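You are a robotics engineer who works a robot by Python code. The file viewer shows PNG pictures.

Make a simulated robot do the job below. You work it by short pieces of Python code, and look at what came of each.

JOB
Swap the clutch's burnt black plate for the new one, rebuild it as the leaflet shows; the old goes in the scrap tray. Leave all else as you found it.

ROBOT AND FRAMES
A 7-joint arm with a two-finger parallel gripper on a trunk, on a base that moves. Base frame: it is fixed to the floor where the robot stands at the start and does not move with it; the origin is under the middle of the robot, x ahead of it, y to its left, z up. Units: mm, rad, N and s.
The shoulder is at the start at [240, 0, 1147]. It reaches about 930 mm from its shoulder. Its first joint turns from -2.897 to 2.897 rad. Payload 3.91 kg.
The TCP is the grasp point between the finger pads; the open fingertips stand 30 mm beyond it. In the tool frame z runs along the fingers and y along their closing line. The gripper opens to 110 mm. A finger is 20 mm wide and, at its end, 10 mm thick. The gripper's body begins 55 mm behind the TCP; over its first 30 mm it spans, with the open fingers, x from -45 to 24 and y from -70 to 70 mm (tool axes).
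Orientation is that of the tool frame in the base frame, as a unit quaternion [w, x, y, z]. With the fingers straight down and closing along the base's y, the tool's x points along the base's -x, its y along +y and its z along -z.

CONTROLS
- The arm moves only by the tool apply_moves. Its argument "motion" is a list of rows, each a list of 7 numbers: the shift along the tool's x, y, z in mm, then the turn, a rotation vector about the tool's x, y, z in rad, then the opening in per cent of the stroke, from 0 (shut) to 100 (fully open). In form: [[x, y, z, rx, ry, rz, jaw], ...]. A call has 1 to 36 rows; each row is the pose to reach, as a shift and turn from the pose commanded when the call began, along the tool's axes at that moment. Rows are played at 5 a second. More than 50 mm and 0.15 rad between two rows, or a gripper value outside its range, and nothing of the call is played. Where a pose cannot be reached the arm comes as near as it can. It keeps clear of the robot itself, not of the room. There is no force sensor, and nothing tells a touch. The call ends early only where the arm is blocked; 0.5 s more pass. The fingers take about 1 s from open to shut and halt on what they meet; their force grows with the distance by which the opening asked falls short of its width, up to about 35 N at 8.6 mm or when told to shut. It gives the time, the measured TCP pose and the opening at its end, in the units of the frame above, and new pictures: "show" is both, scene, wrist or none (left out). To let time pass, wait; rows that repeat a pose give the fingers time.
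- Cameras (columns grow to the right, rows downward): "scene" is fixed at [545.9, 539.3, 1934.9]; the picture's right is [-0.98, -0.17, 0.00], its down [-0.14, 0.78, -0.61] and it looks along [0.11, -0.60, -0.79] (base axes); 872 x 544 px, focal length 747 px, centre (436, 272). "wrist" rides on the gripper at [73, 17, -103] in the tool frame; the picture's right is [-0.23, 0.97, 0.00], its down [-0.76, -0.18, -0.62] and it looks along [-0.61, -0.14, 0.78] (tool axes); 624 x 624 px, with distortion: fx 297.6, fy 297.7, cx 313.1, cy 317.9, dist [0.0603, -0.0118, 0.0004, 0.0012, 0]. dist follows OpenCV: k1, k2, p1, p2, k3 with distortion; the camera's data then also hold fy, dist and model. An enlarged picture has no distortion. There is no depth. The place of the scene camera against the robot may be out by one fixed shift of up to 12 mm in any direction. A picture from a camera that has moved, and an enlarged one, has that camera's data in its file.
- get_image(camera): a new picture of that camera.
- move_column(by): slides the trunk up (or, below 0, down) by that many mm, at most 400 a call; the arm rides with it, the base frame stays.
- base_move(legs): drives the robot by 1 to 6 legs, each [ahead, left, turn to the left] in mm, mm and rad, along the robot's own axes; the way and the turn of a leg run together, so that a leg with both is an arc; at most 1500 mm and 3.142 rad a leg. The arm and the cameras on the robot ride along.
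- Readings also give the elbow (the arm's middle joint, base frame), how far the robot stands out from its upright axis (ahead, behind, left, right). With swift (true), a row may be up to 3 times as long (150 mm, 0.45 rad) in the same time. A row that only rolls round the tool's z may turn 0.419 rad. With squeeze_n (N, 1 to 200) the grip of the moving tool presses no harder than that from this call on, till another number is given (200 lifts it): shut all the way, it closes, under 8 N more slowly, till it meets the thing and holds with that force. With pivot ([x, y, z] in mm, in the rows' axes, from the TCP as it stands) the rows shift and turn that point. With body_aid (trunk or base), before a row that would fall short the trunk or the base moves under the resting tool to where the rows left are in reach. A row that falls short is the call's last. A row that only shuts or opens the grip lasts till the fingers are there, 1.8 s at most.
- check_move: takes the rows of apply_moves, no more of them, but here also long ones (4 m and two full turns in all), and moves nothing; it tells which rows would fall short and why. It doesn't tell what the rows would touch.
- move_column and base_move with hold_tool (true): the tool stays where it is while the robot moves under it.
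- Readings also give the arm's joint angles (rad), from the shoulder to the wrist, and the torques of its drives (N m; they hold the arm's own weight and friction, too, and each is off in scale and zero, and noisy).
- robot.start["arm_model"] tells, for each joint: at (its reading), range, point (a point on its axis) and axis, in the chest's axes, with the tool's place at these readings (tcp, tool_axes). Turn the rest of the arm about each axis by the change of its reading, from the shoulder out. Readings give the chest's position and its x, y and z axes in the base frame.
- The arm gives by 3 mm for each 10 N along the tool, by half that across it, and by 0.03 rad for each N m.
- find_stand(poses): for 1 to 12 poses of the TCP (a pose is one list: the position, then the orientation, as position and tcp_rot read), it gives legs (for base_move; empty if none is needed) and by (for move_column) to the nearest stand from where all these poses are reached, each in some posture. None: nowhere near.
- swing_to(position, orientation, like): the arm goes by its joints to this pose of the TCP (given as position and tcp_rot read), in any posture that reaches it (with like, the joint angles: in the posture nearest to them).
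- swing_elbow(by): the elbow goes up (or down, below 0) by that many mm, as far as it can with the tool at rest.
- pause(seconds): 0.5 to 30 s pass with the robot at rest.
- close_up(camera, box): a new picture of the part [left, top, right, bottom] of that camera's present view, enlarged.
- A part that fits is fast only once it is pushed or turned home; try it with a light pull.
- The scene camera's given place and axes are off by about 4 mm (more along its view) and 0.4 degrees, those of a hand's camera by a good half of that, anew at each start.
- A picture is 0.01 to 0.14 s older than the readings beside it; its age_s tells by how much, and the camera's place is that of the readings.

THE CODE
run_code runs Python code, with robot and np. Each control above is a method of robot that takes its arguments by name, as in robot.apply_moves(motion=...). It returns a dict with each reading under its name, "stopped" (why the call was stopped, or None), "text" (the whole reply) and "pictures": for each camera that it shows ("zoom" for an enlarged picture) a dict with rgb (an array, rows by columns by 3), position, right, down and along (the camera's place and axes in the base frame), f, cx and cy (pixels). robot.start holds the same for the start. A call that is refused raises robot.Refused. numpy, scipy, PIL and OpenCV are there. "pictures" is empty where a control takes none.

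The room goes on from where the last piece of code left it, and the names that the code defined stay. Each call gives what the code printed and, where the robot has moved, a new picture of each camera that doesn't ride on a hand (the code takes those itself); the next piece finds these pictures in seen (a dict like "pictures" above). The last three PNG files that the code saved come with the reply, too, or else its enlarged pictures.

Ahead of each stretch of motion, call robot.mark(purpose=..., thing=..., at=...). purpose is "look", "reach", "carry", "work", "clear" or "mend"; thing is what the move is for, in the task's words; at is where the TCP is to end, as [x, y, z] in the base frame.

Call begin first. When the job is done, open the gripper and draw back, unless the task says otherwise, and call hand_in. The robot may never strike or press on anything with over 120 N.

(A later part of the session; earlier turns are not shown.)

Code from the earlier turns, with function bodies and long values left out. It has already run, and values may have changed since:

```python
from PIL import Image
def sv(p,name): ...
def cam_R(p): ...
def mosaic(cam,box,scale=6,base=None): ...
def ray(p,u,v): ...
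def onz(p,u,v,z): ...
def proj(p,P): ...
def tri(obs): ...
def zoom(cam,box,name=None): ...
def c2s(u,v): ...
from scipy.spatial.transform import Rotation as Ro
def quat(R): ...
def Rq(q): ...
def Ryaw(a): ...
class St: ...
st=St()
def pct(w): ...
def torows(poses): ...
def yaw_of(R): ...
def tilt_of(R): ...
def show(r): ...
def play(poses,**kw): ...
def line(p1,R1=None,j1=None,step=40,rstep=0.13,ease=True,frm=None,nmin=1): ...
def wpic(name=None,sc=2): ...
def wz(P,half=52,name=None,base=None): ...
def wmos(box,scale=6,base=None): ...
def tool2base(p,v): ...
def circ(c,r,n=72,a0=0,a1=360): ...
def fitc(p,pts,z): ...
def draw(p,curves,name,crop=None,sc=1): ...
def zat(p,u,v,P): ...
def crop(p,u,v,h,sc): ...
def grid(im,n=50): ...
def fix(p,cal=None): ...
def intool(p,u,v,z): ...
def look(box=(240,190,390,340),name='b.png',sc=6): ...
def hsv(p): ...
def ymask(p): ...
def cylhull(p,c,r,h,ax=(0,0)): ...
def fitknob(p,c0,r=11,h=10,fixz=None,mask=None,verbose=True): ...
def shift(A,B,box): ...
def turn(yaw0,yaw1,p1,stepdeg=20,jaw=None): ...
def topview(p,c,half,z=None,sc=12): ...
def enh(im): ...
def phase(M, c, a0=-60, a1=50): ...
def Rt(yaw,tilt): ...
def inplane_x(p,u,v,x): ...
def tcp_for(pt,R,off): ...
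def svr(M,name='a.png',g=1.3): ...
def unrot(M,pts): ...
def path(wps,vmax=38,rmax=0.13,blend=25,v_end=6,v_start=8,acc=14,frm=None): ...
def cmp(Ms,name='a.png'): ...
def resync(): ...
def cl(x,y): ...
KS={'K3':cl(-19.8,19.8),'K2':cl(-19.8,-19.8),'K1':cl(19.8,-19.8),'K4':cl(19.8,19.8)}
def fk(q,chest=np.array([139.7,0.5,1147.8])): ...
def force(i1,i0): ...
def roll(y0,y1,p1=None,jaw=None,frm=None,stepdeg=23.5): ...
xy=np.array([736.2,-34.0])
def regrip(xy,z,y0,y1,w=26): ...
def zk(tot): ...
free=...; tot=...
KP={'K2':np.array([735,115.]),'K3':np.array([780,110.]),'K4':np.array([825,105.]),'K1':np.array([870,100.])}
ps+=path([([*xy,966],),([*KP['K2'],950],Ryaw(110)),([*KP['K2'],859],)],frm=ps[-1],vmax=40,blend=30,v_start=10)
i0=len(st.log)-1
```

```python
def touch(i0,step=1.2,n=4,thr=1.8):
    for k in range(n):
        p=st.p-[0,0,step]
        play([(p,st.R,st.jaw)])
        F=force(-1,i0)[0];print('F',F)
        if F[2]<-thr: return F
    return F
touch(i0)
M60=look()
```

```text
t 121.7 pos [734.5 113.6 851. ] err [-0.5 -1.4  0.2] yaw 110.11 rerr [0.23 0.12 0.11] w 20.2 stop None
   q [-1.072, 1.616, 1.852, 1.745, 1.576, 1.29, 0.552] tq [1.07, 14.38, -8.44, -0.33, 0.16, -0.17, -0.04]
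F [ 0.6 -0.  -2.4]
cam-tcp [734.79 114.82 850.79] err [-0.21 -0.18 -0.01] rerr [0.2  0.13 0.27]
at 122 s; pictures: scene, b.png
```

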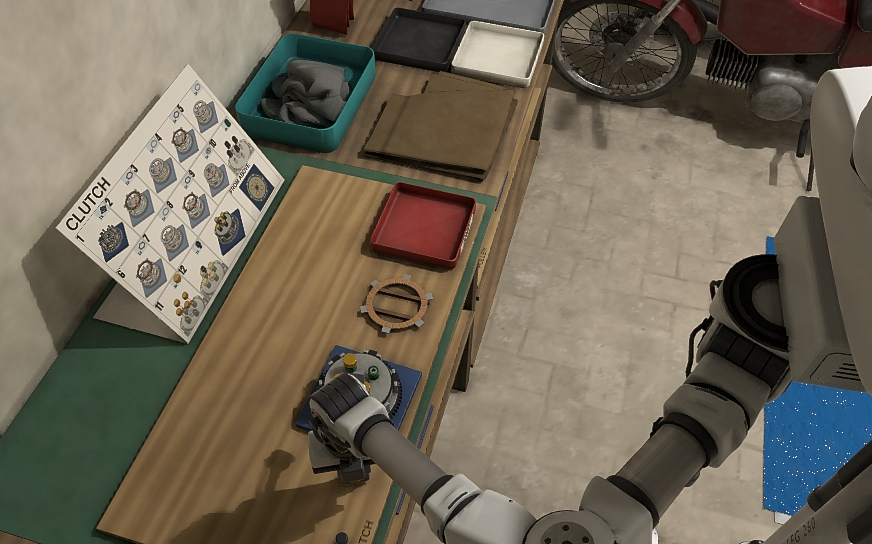

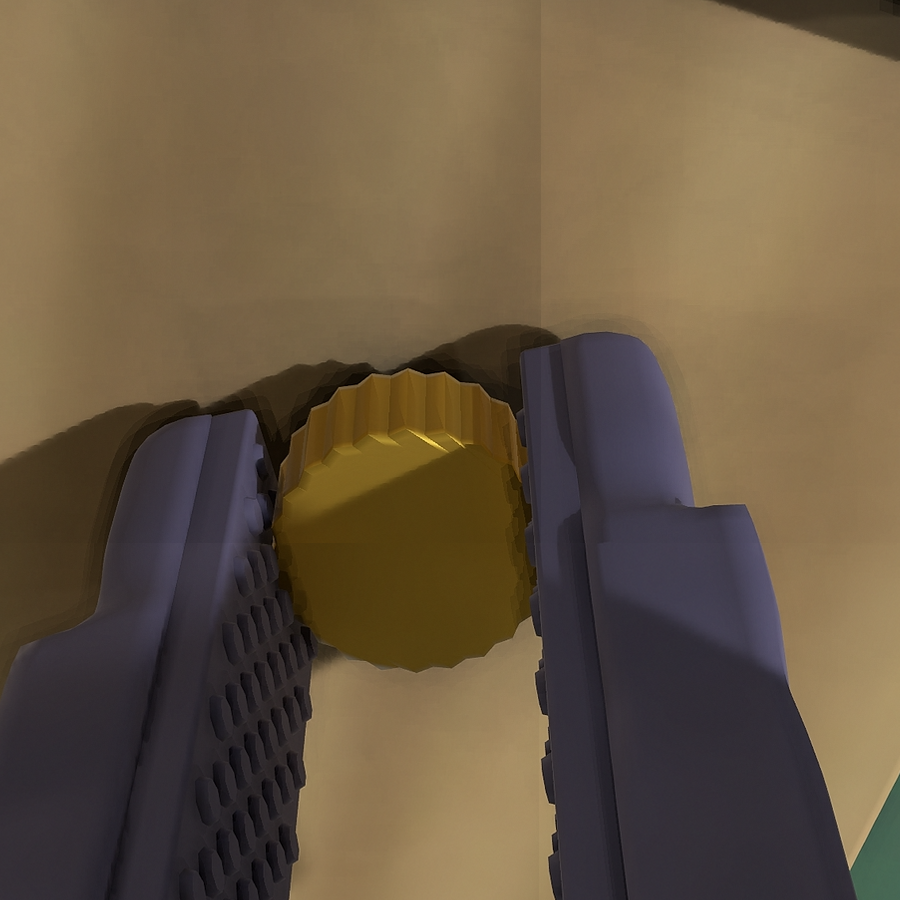

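```python
robot.mark(purpose='clear',thing='knob 2 of the clutch',at=[735,115,880])
play([(st.p.copy(),st.R,pct(27))])
robot.pause(seconds=0.5)
M61=look()
```

```text
t 122.4 pos [735.1 115.6 850.8] err [0.1 0.6 0. ] yaw 110.11 rerr [-0.35  0.1   0.11] w 27.2 stop None
   q [-1.077, 1.613, 1.85, 1.745, 1.574, 1.285, 0.557] tq [0.36, 14.74, -9.22, 0.14, 0.04, 0.0, -0.03]
cam-tcp [734.73 115.15 849.94] err [-0.27  0.15 -0.86] rerr [-0.29  0.05  0.2 ]
at 123 s; pictures: scene, b.png
```

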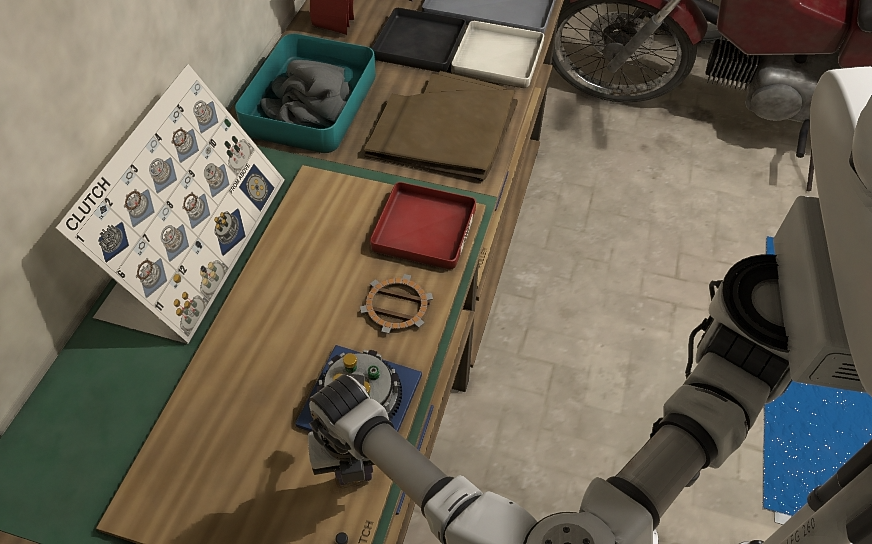

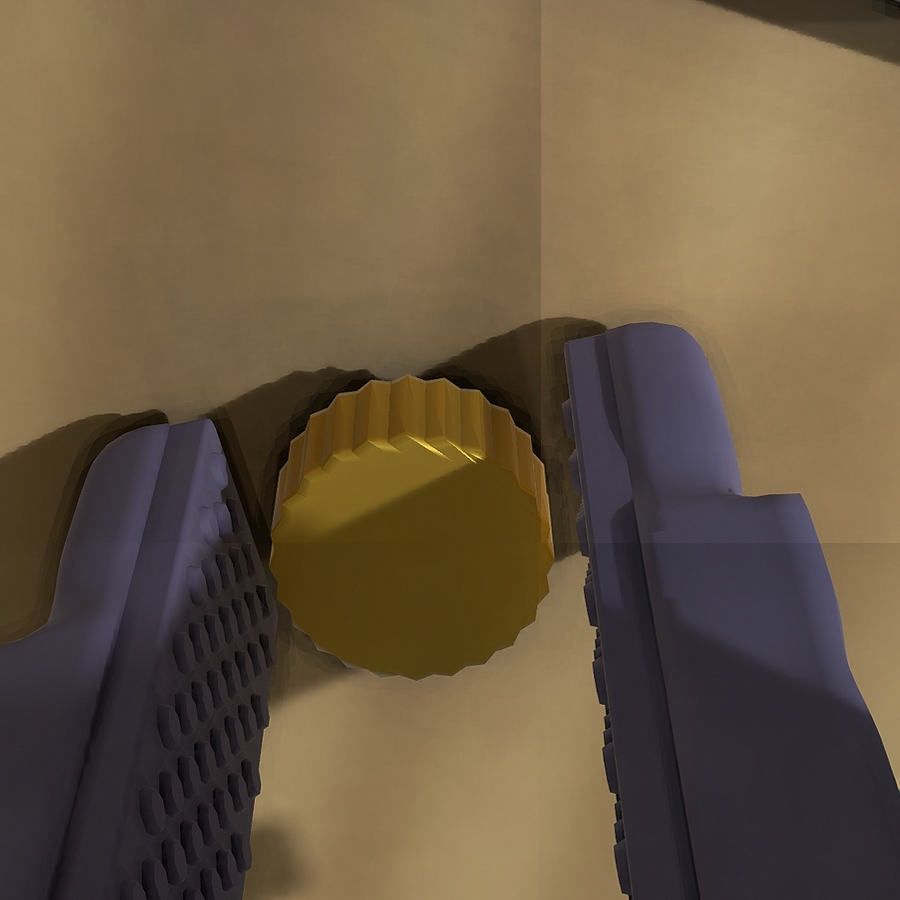

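```python
KC={k:v+np.array([0,0.4]) for k,v in KS.items()}
def to_knob_top(k,yaw):
    xy=KC[k]
    robot.mark(purpose='reach',thing='knob of the clutch',at=[*map(float,xy),936])
    ps=path([(st.p+[0,0,30],),([st.p[0],st.p[1]-10,955],None,pct(15)),([*xy,962],Ryaw(yaw),pct(3)),([*xy,937.5],)],vmax=44,blend=28,v_end=4,v_start=6)
    play(ps)
def break_loose(k,yaw):
    xy=KC[k];i0=len(st.log)-1
    robot.mark(purpose='work',thing='knob of the clutch',at=[*map(float,xy),935])
    play(line([xy[0],xy[1]+2.6,910],step=4.6,ease=False))
    print(force(-1,i0))
    A=look(name=None)
    play([(st.p.copy(),Ryaw(yaw+a),st.jaw) for a in (3,6.5,11,16.5,22.5,29.5,37.5)])
    print(force(-1,i0))
    B=look(name=None)
    a=np.vstack([crop(A,410,340,110,4)[150:700],crop(B,410,340,110,4)[150:700]])
    Image.fromarray(np.clip(a*1.4,0,255).astype(np.uint8)).save('a.png')
to_knob_top('K3',105)
M62=look()
```

```text
t 125.1 pos [743.2   6.4 938. ] err [0.16 1.33 0.5 ] yaw 104.95 rerr [ 0.    0.   -0.05] w 3.0 stop None
   q [-0.897, 1.696, 1.714, 1.798, 1.478, 1.403, 0.426] tq [0.63, 14.15, -9.61, -0.37, 0.01, -0.03, -0.05]
cam-tcp [743.8    7.05 938.55] err [0.76 1.98 1.05] rerr [ 0.04 -0.03  0.15]
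at 125 s; pictures: scene, b.png
```

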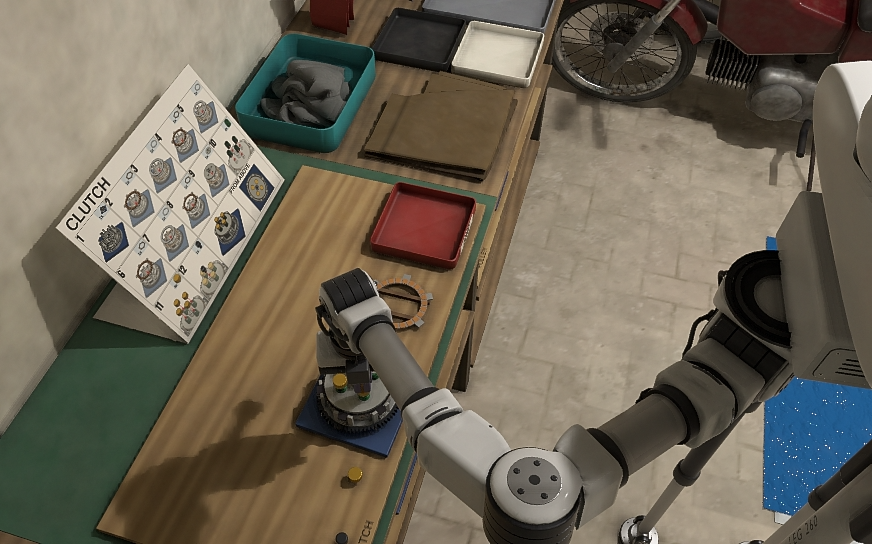

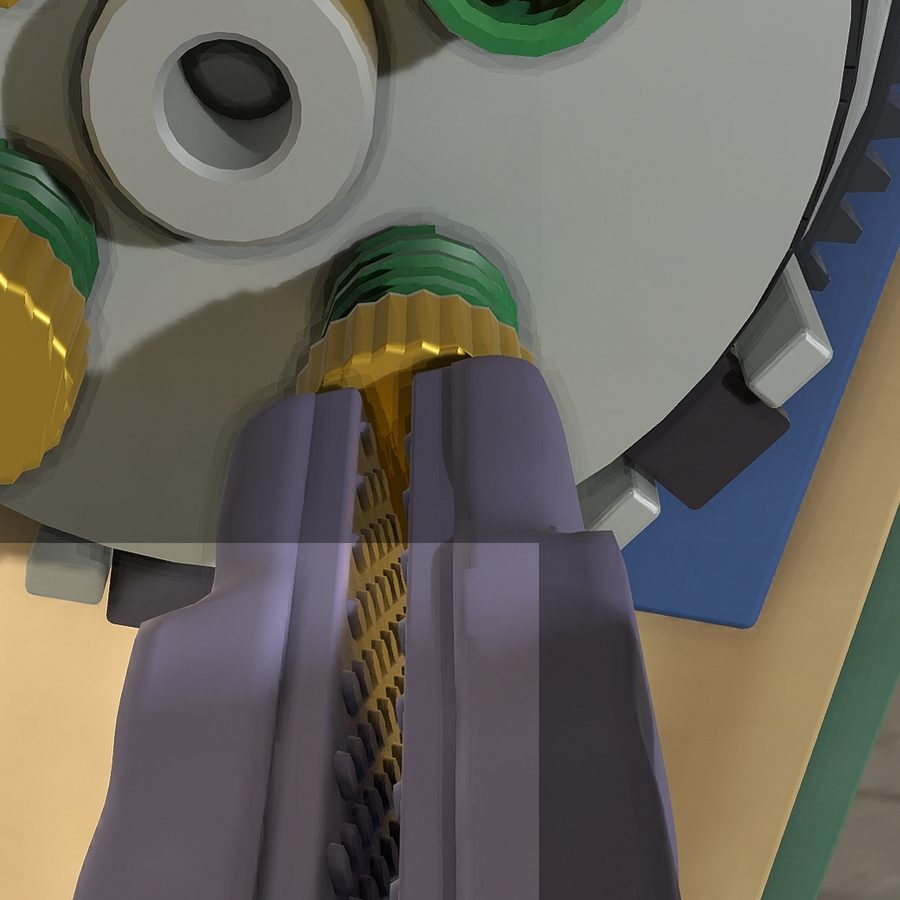

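```python
def break_loose(k,yaw,d=(0,0)):
    xy=KC[k];i0=len(st.log)-1
    robot.mark(purpose='work',thing='knob of the clutch',at=[*map(float,xy),935])
    ps=[(np.array([xy[0]+d[0],xy[1]+d[1],935.]),st.R,st.jaw)]
    ps+=line([xy[0],xy[1]+2.4,910],step=5,ease=False,frm=ps[-1])
    play(ps)
    print(force(-1,i0))
    A=look(name=None)
    play([(st.p.copy(),Ryaw(yaw+a),st.jaw) for a in (3,6.5,11,16.5,22.5,29.5,37.5)])
    print(force(-1,i0))
    B=look(name=None)
    a=np.vstack([crop(A,410,340,110,4)[150:700],crop(B,410,340,110,4)[150:700]])
    Image.fromarray(np.clip(a*1.4,0,255).astype(np.uint8)).save('a.png')
break_loose('K3',105,(0.2,-1.0))
```

```text
t 126.8 pos [741.5   4.1 934.2] err [-1.54 -3.37 24.2 ] yaw 104.95 rerr [-0.28 -0.36 -0.05] w 3.0 stop None
   q [-0.894, 1.686, 1.723, 1.792, 1.489, 1.395, 0.426] tq [-0.06, -2.25, 12.37, -0.35, 1.04, -0.45, 0.0]
(array([  4.7,   1.6, -57.1]), array([ 0.07,  0.8 ,  0.44, -0.13, -0.05, -0.04,  0.05]))
cam-tcp [740.55   4.02 934.95] err [-2.49 -3.45 24.95] rerr [-0.25 -0.43  0.05]
t 128.7 pos [742.    4.1 934.3] err [-1.04 -3.37 24.3 ] yaw 141.57 rerr [-0.33 -0.61 -0.93] w 3.0 stop None
   q [-0.894, 1.702, 1.733, 1.792, 1.475, 1.379, -0.209] tq [-0.65, -0.31, 11.79, 0.61, 0.72, 0.14, -0.18]
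(array([  2. ,   2.6, -52.7]), array([ 0.03,  1.58,  0.82,  0.16, -0.04, -0.08, -0.13]))
cam-tcp [742.1    4.11 935.99] err [-0.94 -3.36 25.99] rerr [-0.37 -0.4  -0.78]
at 129 s; pictures: scene, a.png
```

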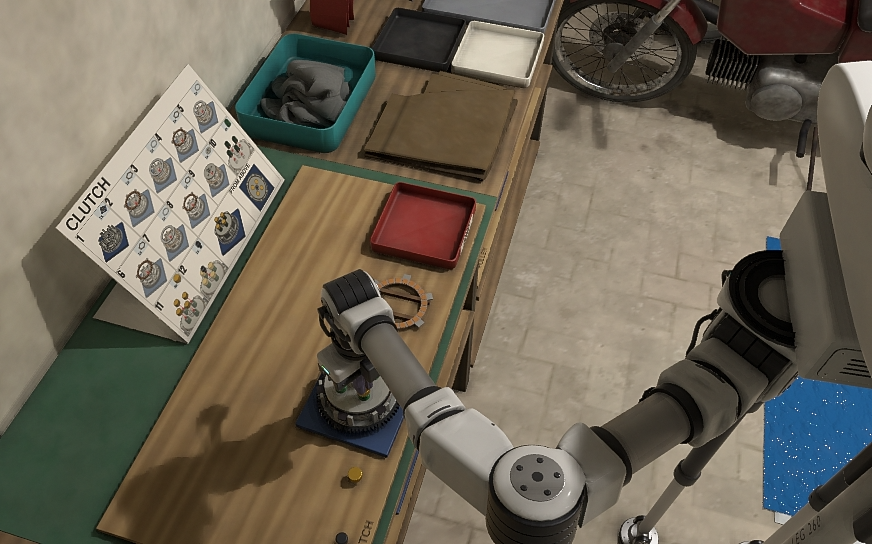

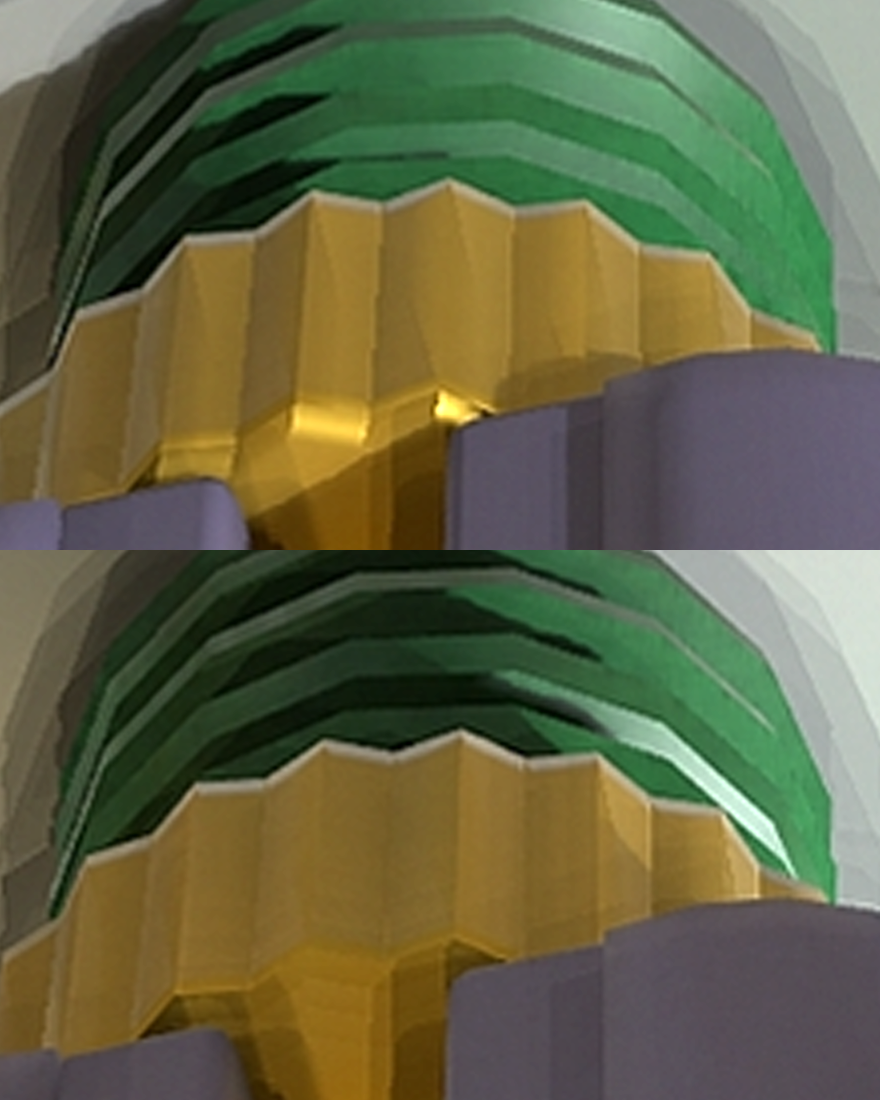

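```python
def unscrew(k,yaw,ytop=293,ylow=-37):
    xy=KC[k]
    robot.mark(purpose='work',thing='knob of the clutch',at=[*map(float,xy),932])
    ps=[(np.array([xy[0],xy[1]+1.6,919.]),Ryaw(yaw+37.5+8),st.jaw)]
    ps+=roll(yaw+45.5,ytop,frm=ps[-1],p1=[xy[0],xy[1]+1.4,921])
    tot=ytop-yaw
    ps+=[(np.array([*xy,936.]),Ryaw(ytop),st.jaw),(np.array([*xy,941.]),Ryaw(ytop),pct(26))]
    ps+=roll(ytop,ylow,frm=ps[-1])
    play(ps)
    p=np.array([*xy,925.0+tot/360*0.8])
    play(line(p,step=9)+[(p,st.R,0)])
    for s in range(4):
        if s>0: play(regrip(xy,925.0+tot/360*0.8,ytop,ylow))
        i0=len(st.log)-1
        tot+=ytop-ylow
        z=925.0+tot/360*0.8
        ps=roll(ylow,ytop,[*xy,z+(3.0 if s==3 else 0.3)]) if s<3 else roll(ylow,ylow+94,[*xy,z+2.4])
        if s==3: ps+=roll(ylow+94,ytop,[*xy,z+3.0],frm=ps[-1])
        play(ps)
        F=force(-1,i0)[0];print(tot,F)
    return tot,F
unscrew('K3',105)
M63=look()
```

```text
t 134.3 pos [742.4   4.4 941.1] err [-0.64 -0.67  0.1 ] yaw -37.34 rerr [-0.15 -0.07 -0.34] w 25.9 stop None
   q [-0.908, 1.642, 1.649, 1.803, 1.518, 1.477, 2.902] tq [0.15, 14.52, -9.58, 0.27, -0.05, -0.06, -0.05]
t 136.0 pos [741.9   5.  925.2] err [-1.14 -0.07 -0.22] yaw -37.09 rerr [-0.11  0.04 -0.09] w 20.3 stop None
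   q [-0.906, 1.621, 1.676, 1.799, 1.543, 1.456, 2.901] tq [0.71, 14.43, -9.49, -0.11, -0.06, -0.02, -0.06]
t 139.5 pos [742.5   4.7 925.2] err [-0.54 -0.37 -1.25] yaw -67.16 rerr [-0.1   0.06 -0.16] w 20.3 stop None
   q [-0.895, 1.686, 1.735, 1.798, 1.491, 1.384, -2.855] tq [0.24, 14.9, -9.4, -0.44, 0.14, -0.12, -0.09]
518 [ 0.9  0.4 -0.1]
t 144.3 pos [742.4   4.5 924.7] err [-0.64 -0.57 -1.45] yaw -37.20 rerr [-0.11 -0.33 -0.2 ] w 20.3 stop None
   q [-0.906, 1.63, 1.679, 1.803, 1.541, 1.449, 2.897] tq [1.0, 14.61, -9.24, 0.25, -0.13, 0.06, -0.06]
t 147.8 pos [742.5   4.5 925.6] err [-0.54 -0.57 -1.58] yaw -67.09 rerr [ 0.    0.   -0.09] w 20.3 stop None
   q [-0.883, 1.761, 1.785, 1.799, 1.429, 1.319, -2.848] tq [0.88, 15.59, -9.92, -1.48, 0.01, 0.1, -0.06]
848 [0.9 0.9 2.4]
t 152.6 pos [742.6   4.4 925.4] err [-0.44 -0.67 -1.48] yaw -37.09 rerr [ 0.04  0.11 -0.09] w 20.3 stop None
   q [-0.902, 1.635, 1.682, 1.796, 1.531, 1.449, 2.901] tq [0.56, 14.68, -9.3, -0.04, -0.01, 0.04, -0.05]
t 156.1 pos [743.1   3.7 928.5] err [ 0.06 -1.37  0.58] yaw -67.16 rerr [-0.06 -0.1  -0.16] w 20.3 stop None
   q [-0.883, 1.754, 1.782, 1.798, 1.436, 1.328, -2.848] tq [0.99, 14.64, -8.76, -0.79, 0.0, 0.13, -0.07]
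1178 [ 0.1  0.4 -0.7]
t 160.7 pos [743.4   3.5 928.9] err [ 0.36 -1.57  1.28] yaw -37.20 rerr [ 0.14  0.07 -0.2 ] w 20.3 stop None
   q [-0.901, 1.644, 1.677, 1.796, 1.524, 1.454, 2.902] tq [0.6, 14.46, -9.49, -0.26, 0.05, 0.02, -0.08]
t 164.3 pos [742.2   4.9 930.4] err [-0.84 -0.17 -0.95] yaw -66.90 rerr [-0.03  0.16  0.1 ] w 20.2 stop None
   q [-0.883, 1.772, 1.785, 1.799, 1.417, 1.321, -2.847] tq [1.1, 13.82, -9.22, -1.04, 0.03, 0.09, -0.01]
1508 [ 0.1  0.2 -0.8]
cam-tcp [741.81   4.92 930.19] err [-1.23 -0.15 -1.16] rerr [-0.03  0.26  0.05]
at 164 s; pictures: scene, b.png
```

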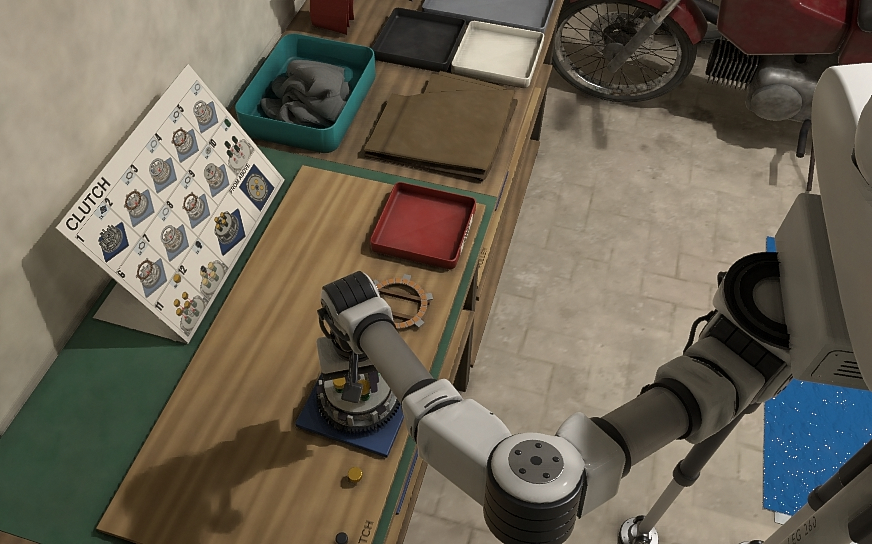

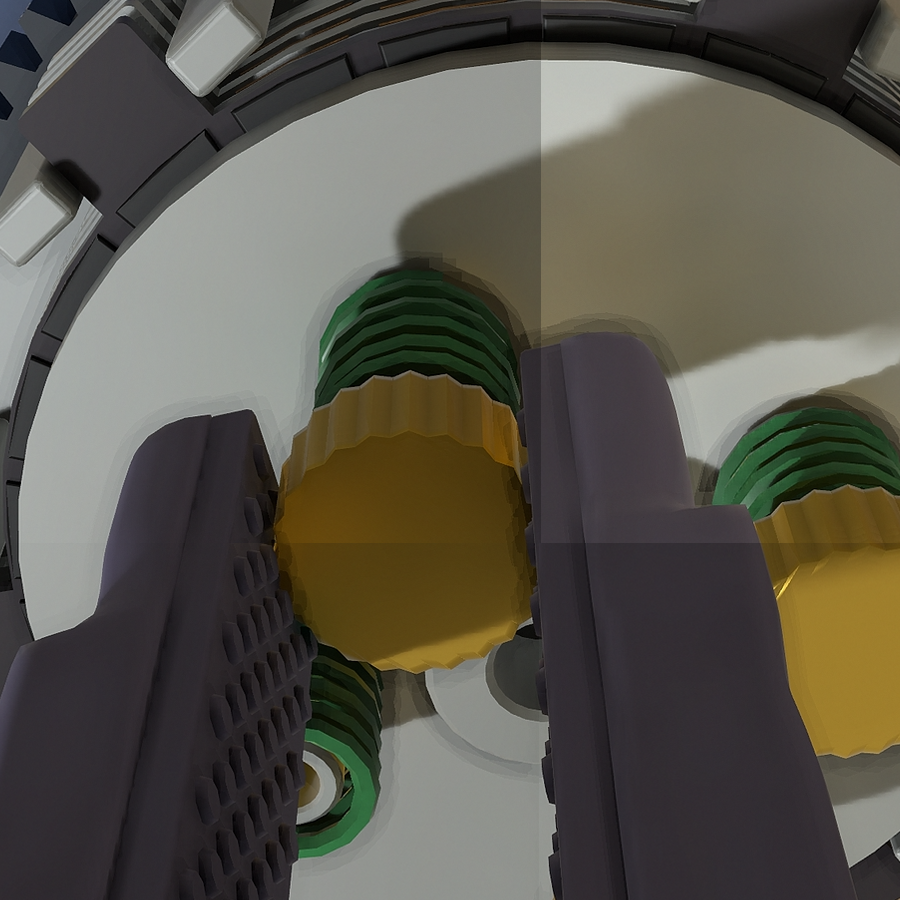

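```python
def park_knob(k,yaw):
    xy=KC[k];t=KP[k]
    robot.mark(purpose='carry',thing='knob of the clutch',at=[*map(float,t),851])
    ps=line([*xy,943],step=7,ease=False)
    ps+=path([([*xy,968],),([*t,950],Ryaw(yaw)),([*t,856],)],frm=ps[-1],vmax=42,rmax=0.145,blend=22,v_start=10,v_end=5)
    play(ps)
    i0=len(st.log)-1
    play(line([*t,850.8],step=3,ease=False))
    F=force(-1,i0)[0];print('F',F)
    if F[2]>-1.5: F=touch(i0,0.9,3,1.5)
    return F
park_knob('K3',205)
M64=look()
```

```text
t 168.3 pos [780.9 110.6 855.6] err [ 0.9  0.6 -0.4] yaw -154.82 rerr [-0.22 -0.05  0.18] w 20.2 stop None
   q [-0.972, 1.58, 1.82, 1.573, 1.559, 1.318, -1.037] tq [-0.17, 15.68, -9.13, -0.41, 0.09, -0.11, 0.01]
t 168.9 pos [779.8 110.  851.5] err [-0.2  0.   0.7] yaw -154.82 rerr [-0.22 -0.05  0.18] w 20.2 stop None
   q [-0.97, 1.574, 1.826, 1.567, 1.562, 1.312, -1.035] tq [1.14, 14.1, -7.27, -0.3, 0.12, -0.26, -0.08]
F [ 0.6 -0.5 -4.9]
cam-tcp [779.98 109.35 852.37] err [-0.02 -0.65  1.57] rerr [-0.23 -0.07  0.34]
at 169 s; pictures: scene, b.png
```

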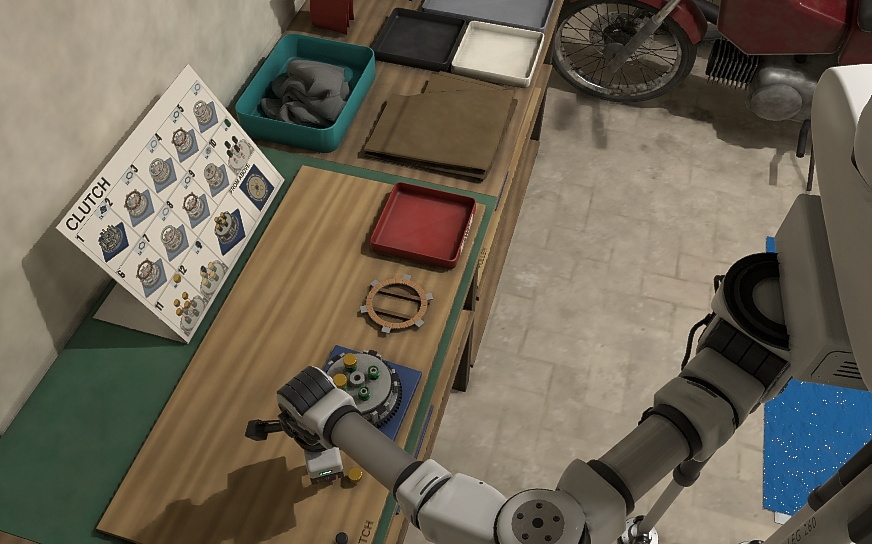

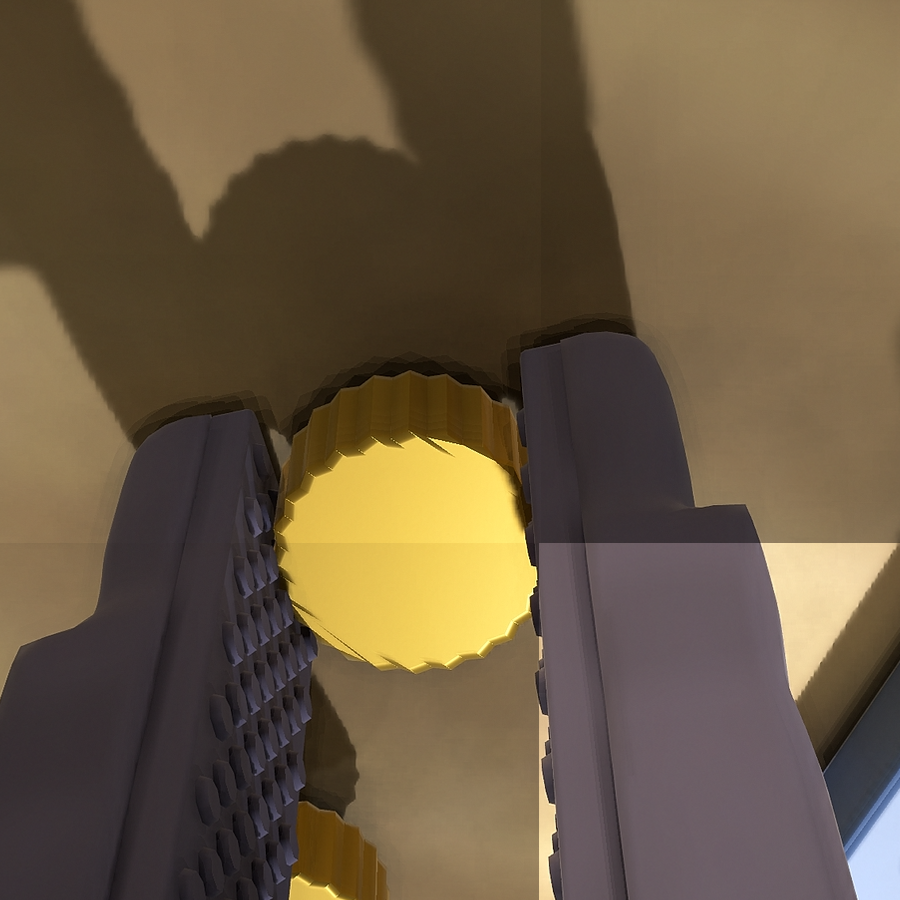

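```python
def release(w=27,dz=0.0):
    robot.mark(purpose='clear',thing='part just set down',at=[float(x) for x in st.p+[0,0,30]])
    p=st.p+[0,0,dz]
    play(([(p,st.R,st.jaw)] if dz else [])+[(p,st.R,pct(w))])
release(27,0.8)
M65=look(name='a.png')
to_knob_top('K4',115)
M66=look()
```

```text
t 170.0 pos [782.4 109.  851.5] err [ 2.4 -1.  -0.1] yaw -155.29 rerr [-0.22 -0.05 -0.29] w 27.4 stop None
   q [-0.969, 1.574, 1.827, 1.569, 1.564, 1.311, -1.03] tq [0.45, 15.81, -9.42, 0.16, 0.04, -0.03, -0.05]
cam-tcp [779.34 109.09 850.98] err [-0.66 -0.91 -0.62] rerr [-0.27 -0.08 -0.21]
t 174.0 pos [782.2  -3.8 936.4] err [ 0.13 -2.16 -1.1 ] yaw 115.00 rerr [0.06 0.1  0.  ] w 4.1 stop None
   q [-0.81, 1.651, 1.672, 1.642, 1.499, 1.466, 0.311] tq [0.57, 15.52, -9.29, -0.3, 0.09, -0.04, -0.09]
cam-tcp [782.08  -3.12 935.45] err [ 0.01 -1.49 -2.05] rerr [ 0.13 -0.03 -0.02]
at 174 s; pictures: scene, a.png, b.png
```

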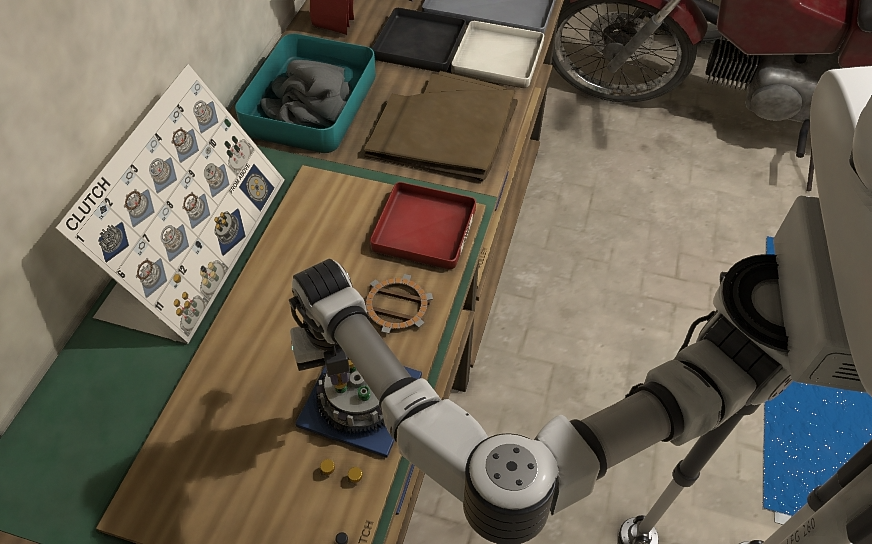

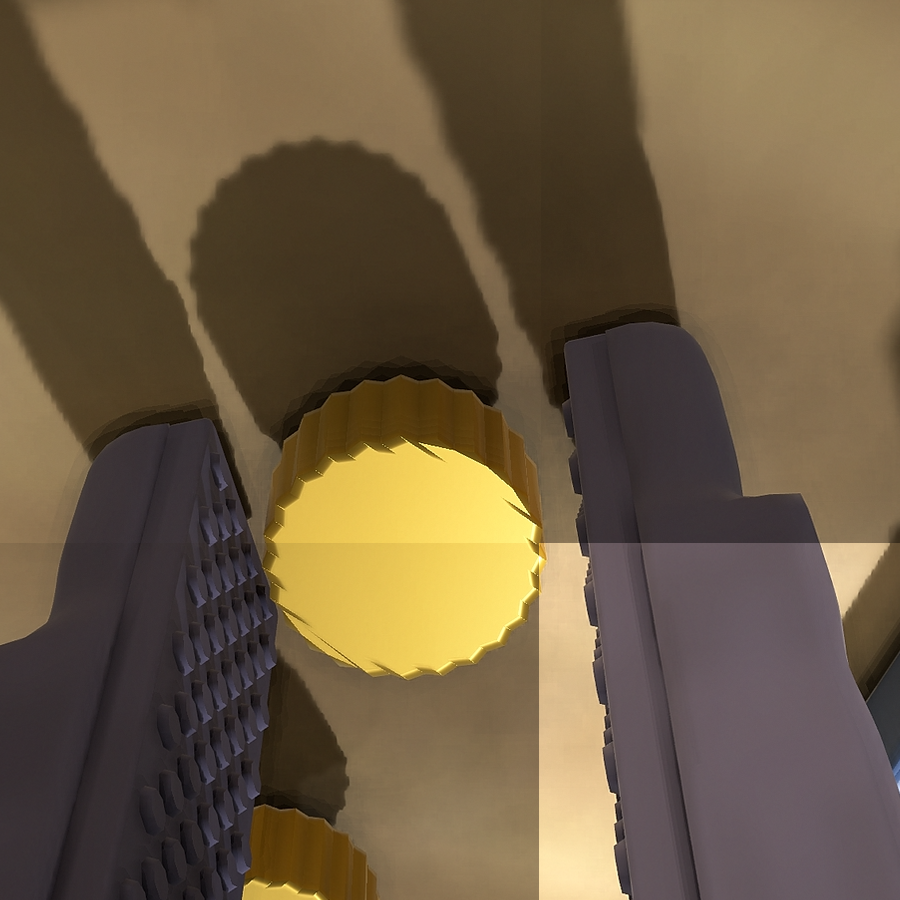

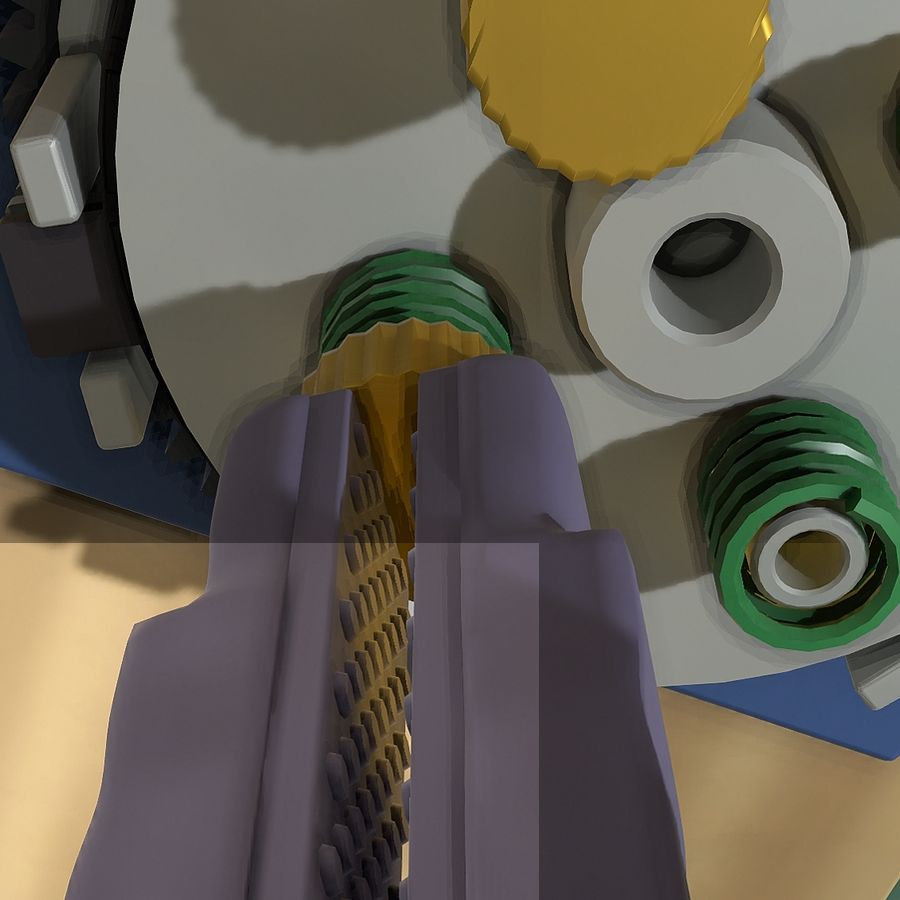

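```python
KC['K4']=np.array([781.9,-2.0])
break_loose('K4',115,(0,0.8))
```

```text
t 175.8 pos [780.6  -3.6 935.4] err [-1.3 -4.  25.4] yaw 115.07 rerr [-0.21 -0.54  0.07] w 4.0 stop None
   q [-0.81, 1.644, 1.677, 1.637, 1.508, 1.454, 0.312] tq [-0.04, -3.87, 12.7, 0.26, 0.55, -0.17, 0.0]
(array([  2.2,   1.1, -55.1]), array([-0.02,  0.65,  0.4 , -0.08, -0.04, -0.03,  0.09]))
cam-tcp [781.75  -3.15 934.82] err [-0.15 -3.55 24.82] rerr [-0.1  -0.59  0.08]
t 177.6 pos [781.    1.1 934.1] err [-0.9  0.7 24.1] yaw 151.40 rerr [ 0.11 -0.5  -1.1 ] w 3.2 stop None
   q [-0.812, 1.656, 1.688, 1.635, 1.497, 1.447, -0.314] tq [4.51, -3.38, 9.39, 1.45, -0.3, -1.88, -0.46]
(array([  4.6,  -6.4, -51.7]), array([ 0.42,  0.89,  0.6 , -0.46, -0.08, -0.02, -0.37]))
cam-tcp [781.54   2.16 934.6 ] err [-0.36  1.76 24.6 ] rerr [ 0.07 -0.47 -1.05]
at 178 s; pictures: scene, a.png
```

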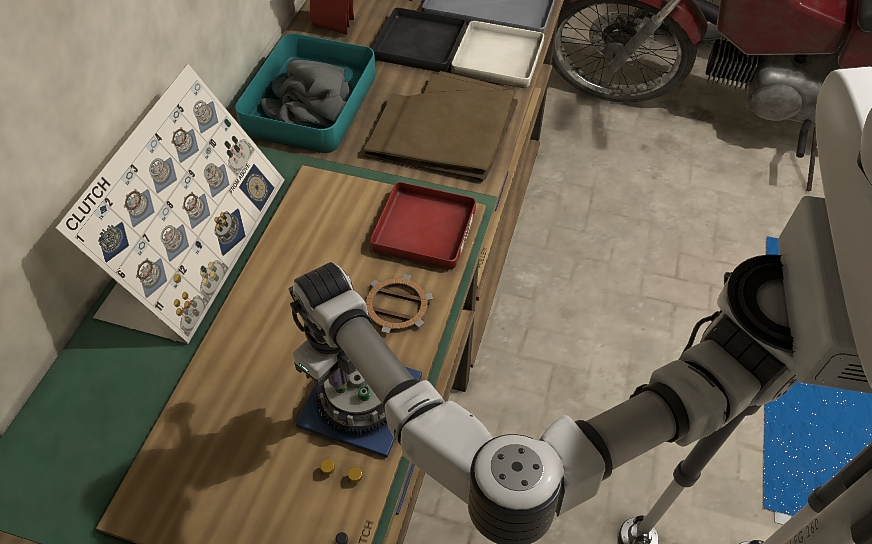

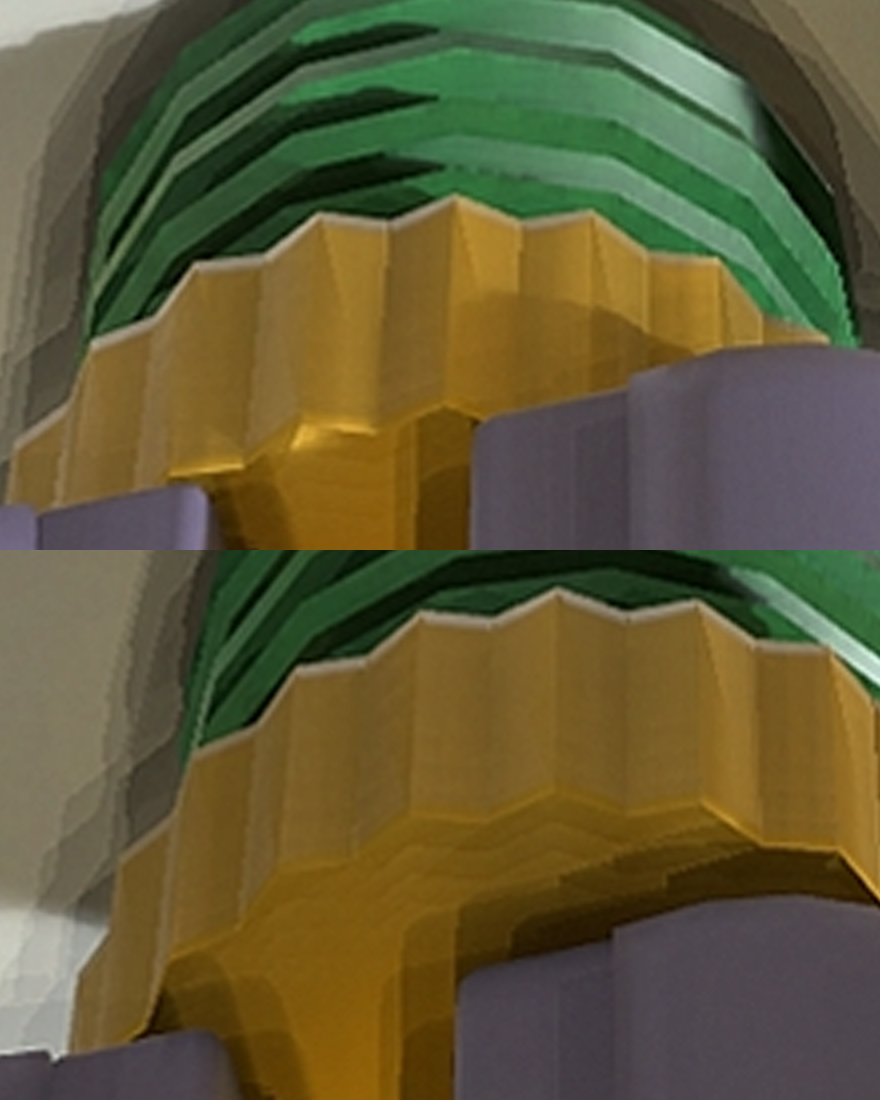

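```python
def Rpre(yaw,f=1.0): return Ro.from_rotvec(np.radians([0.2*f,0.55*f,0])).as_matrix()@Ryaw(yaw)
xy=KC['K4']
robot.mark(purpose='mend',thing='knob 3 of the clutch',at=[*map(float,xy),935])
ps=[(np.array([xy[0],xy[1]+2.4,924.]),st.R,st.jaw),(np.array([xy[0],xy[1]+2.4,939.]),st.R,st.jaw)]
ps+=roll(152.5,110,[*xy,938.],frm=ps[-1])
play(ps)
M67=look()
```

```text
t 178.8 pos [781.3  -1.3 939.7] err [-0.6  0.7  1.7] yaw 109.63 rerr [-0.09  0.07 -0.37] w 4.0 stop None
   q [-0.813, 1.655, 1.669, 1.642, 1.492, 1.468, 0.408] tq [1.06, 15.17, -9.5, -0.62, 0.01, -0.07, -0.08]
cam-tcp [781.68  -1.58 939.21] err [-0.22  0.42  1.21] rerr [-0.07  0.04 -0.35]
at 179 s; pictures: scene, b.png
```

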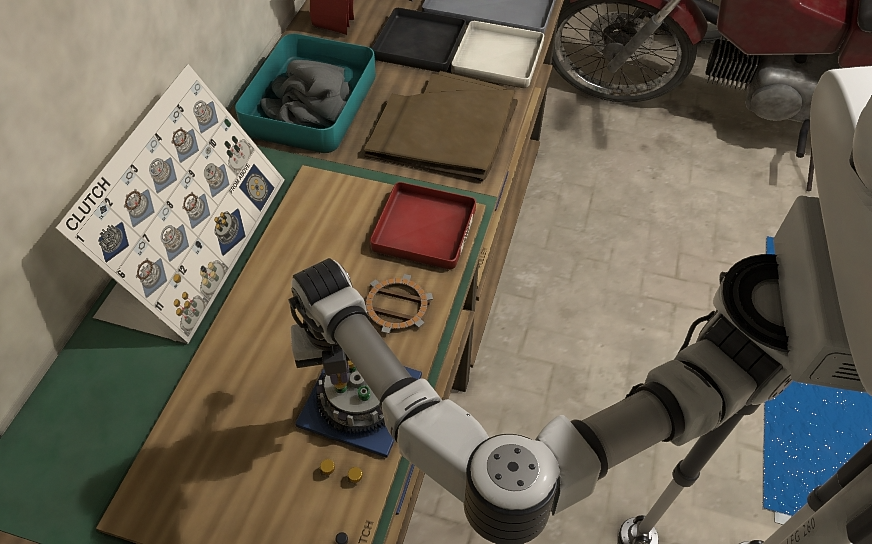

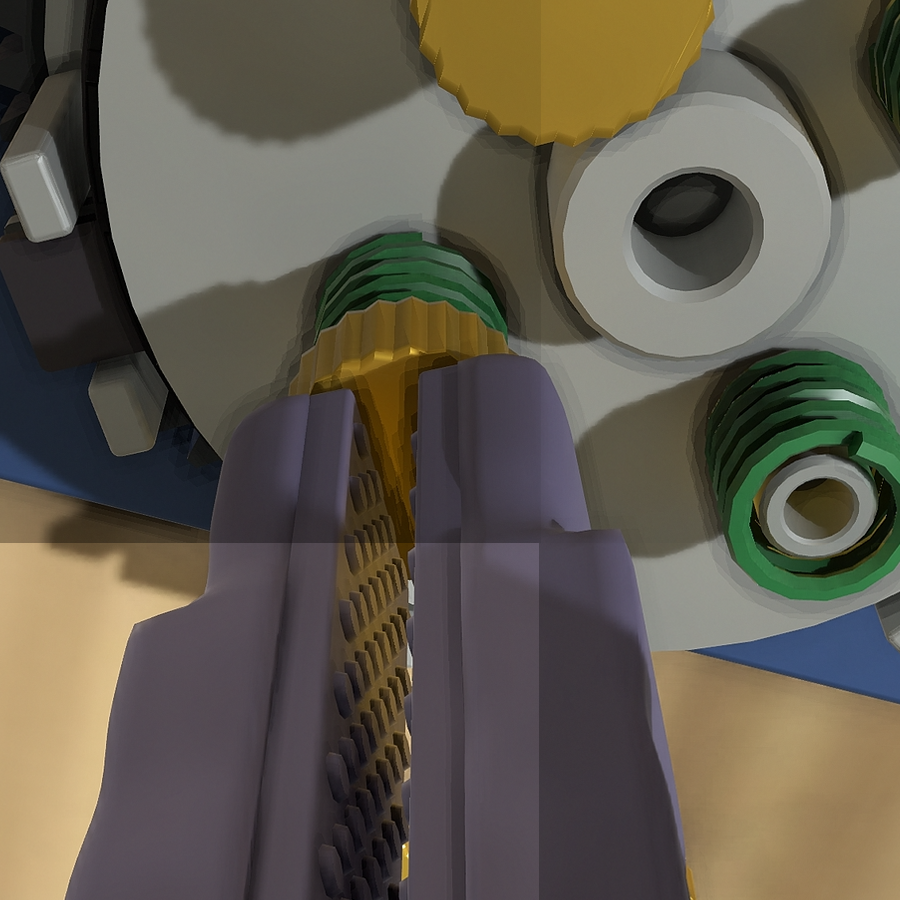

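```python
def break_loose(k,yaw,d=(0,0),zp=907.5):
    xy=KC[k];i0=len(st.log)-1
    robot.mark(purpose='work',thing='knob of the clutch',at=[*map(float,xy),935])
    ps=[(np.array([xy[0]+d[0],xy[1]+d[1],935.]),st.R,st.jaw)]
    ps+=line([xy[0]-0.8,xy[1]+1.8,zp],Rpre(yaw),step=5,ease=False,frm=ps[-1])
    play(ps)
    print(force(-1,i0))
    A=look(name=None)
    print('tilt',np.degrees(Ro.from_matrix(A['R']@Ryaw(yaw).T).as_rotvec()).round(2))
    play([(st.p.copy(),Rpre(yaw+a),st.jaw) for a in (2.5,5.5,9,13,17.5,22.5)])
    print(force(-1,i0))
    B=look(name=None)
    a=np.vstack([crop(A,410,340,110,4)[150:700],crop(B,410,340,110,4)[150:700]])
    Image.fromarray(np.clip(a*1.4,0,255).astype(np.uint8)).save('a.png')
break_loose('K4',110,(0.5,0.0))
```

```text
t 180.3 pos [781.   -2.3 934.8] err [-0.1 -2.1 27.3] yaw 109.79 rerr [-0.3  -0.9  -0.21] w 4.0 stop None
   q [-0.806, 1.644, 1.679, 1.634, 1.504, 1.459, 0.407] tq [0.03, -5.17, 13.72, 1.3, 0.12, 0.02, 0.04]
(array([ -0.2,   0.9, -57.2]), array([-0.56,  0.95,  0.52,  0.53,  0.  , -0.08,  0.12]))
cam-tcp [782.66  -2.4  934.06] err [ 1.56 -2.2  26.56] rerr [-0.26 -0.92 -0.08]
tilt [-0.06 -0.37 -0.08]
t 181.9 pos [781.2  -2.2 934.8] err [ 0.1 -2.  27.3] yaw 131.84 rerr [-0.19 -0.8  -0.66] w 4.0 stop None
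   q [-0.806, 1.616, 1.667, 1.63, 1.531, 1.471, 0.023] tq [1.49, -5.09, 13.84, 1.0, -0.23, -0.11, -0.23]
(array([ -0.7,  -0.6, -57. ]), array([ 0.08,  1.38,  0.83,  0.25, -0.02, -0.06, -0.15]))
cam-tcp [782.26  -1.42 936.19] err [ 1.16 -1.22 28.69] rerr [-0.21 -0.86 -0.58]
at 182 s; pictures: scene, a.png
```

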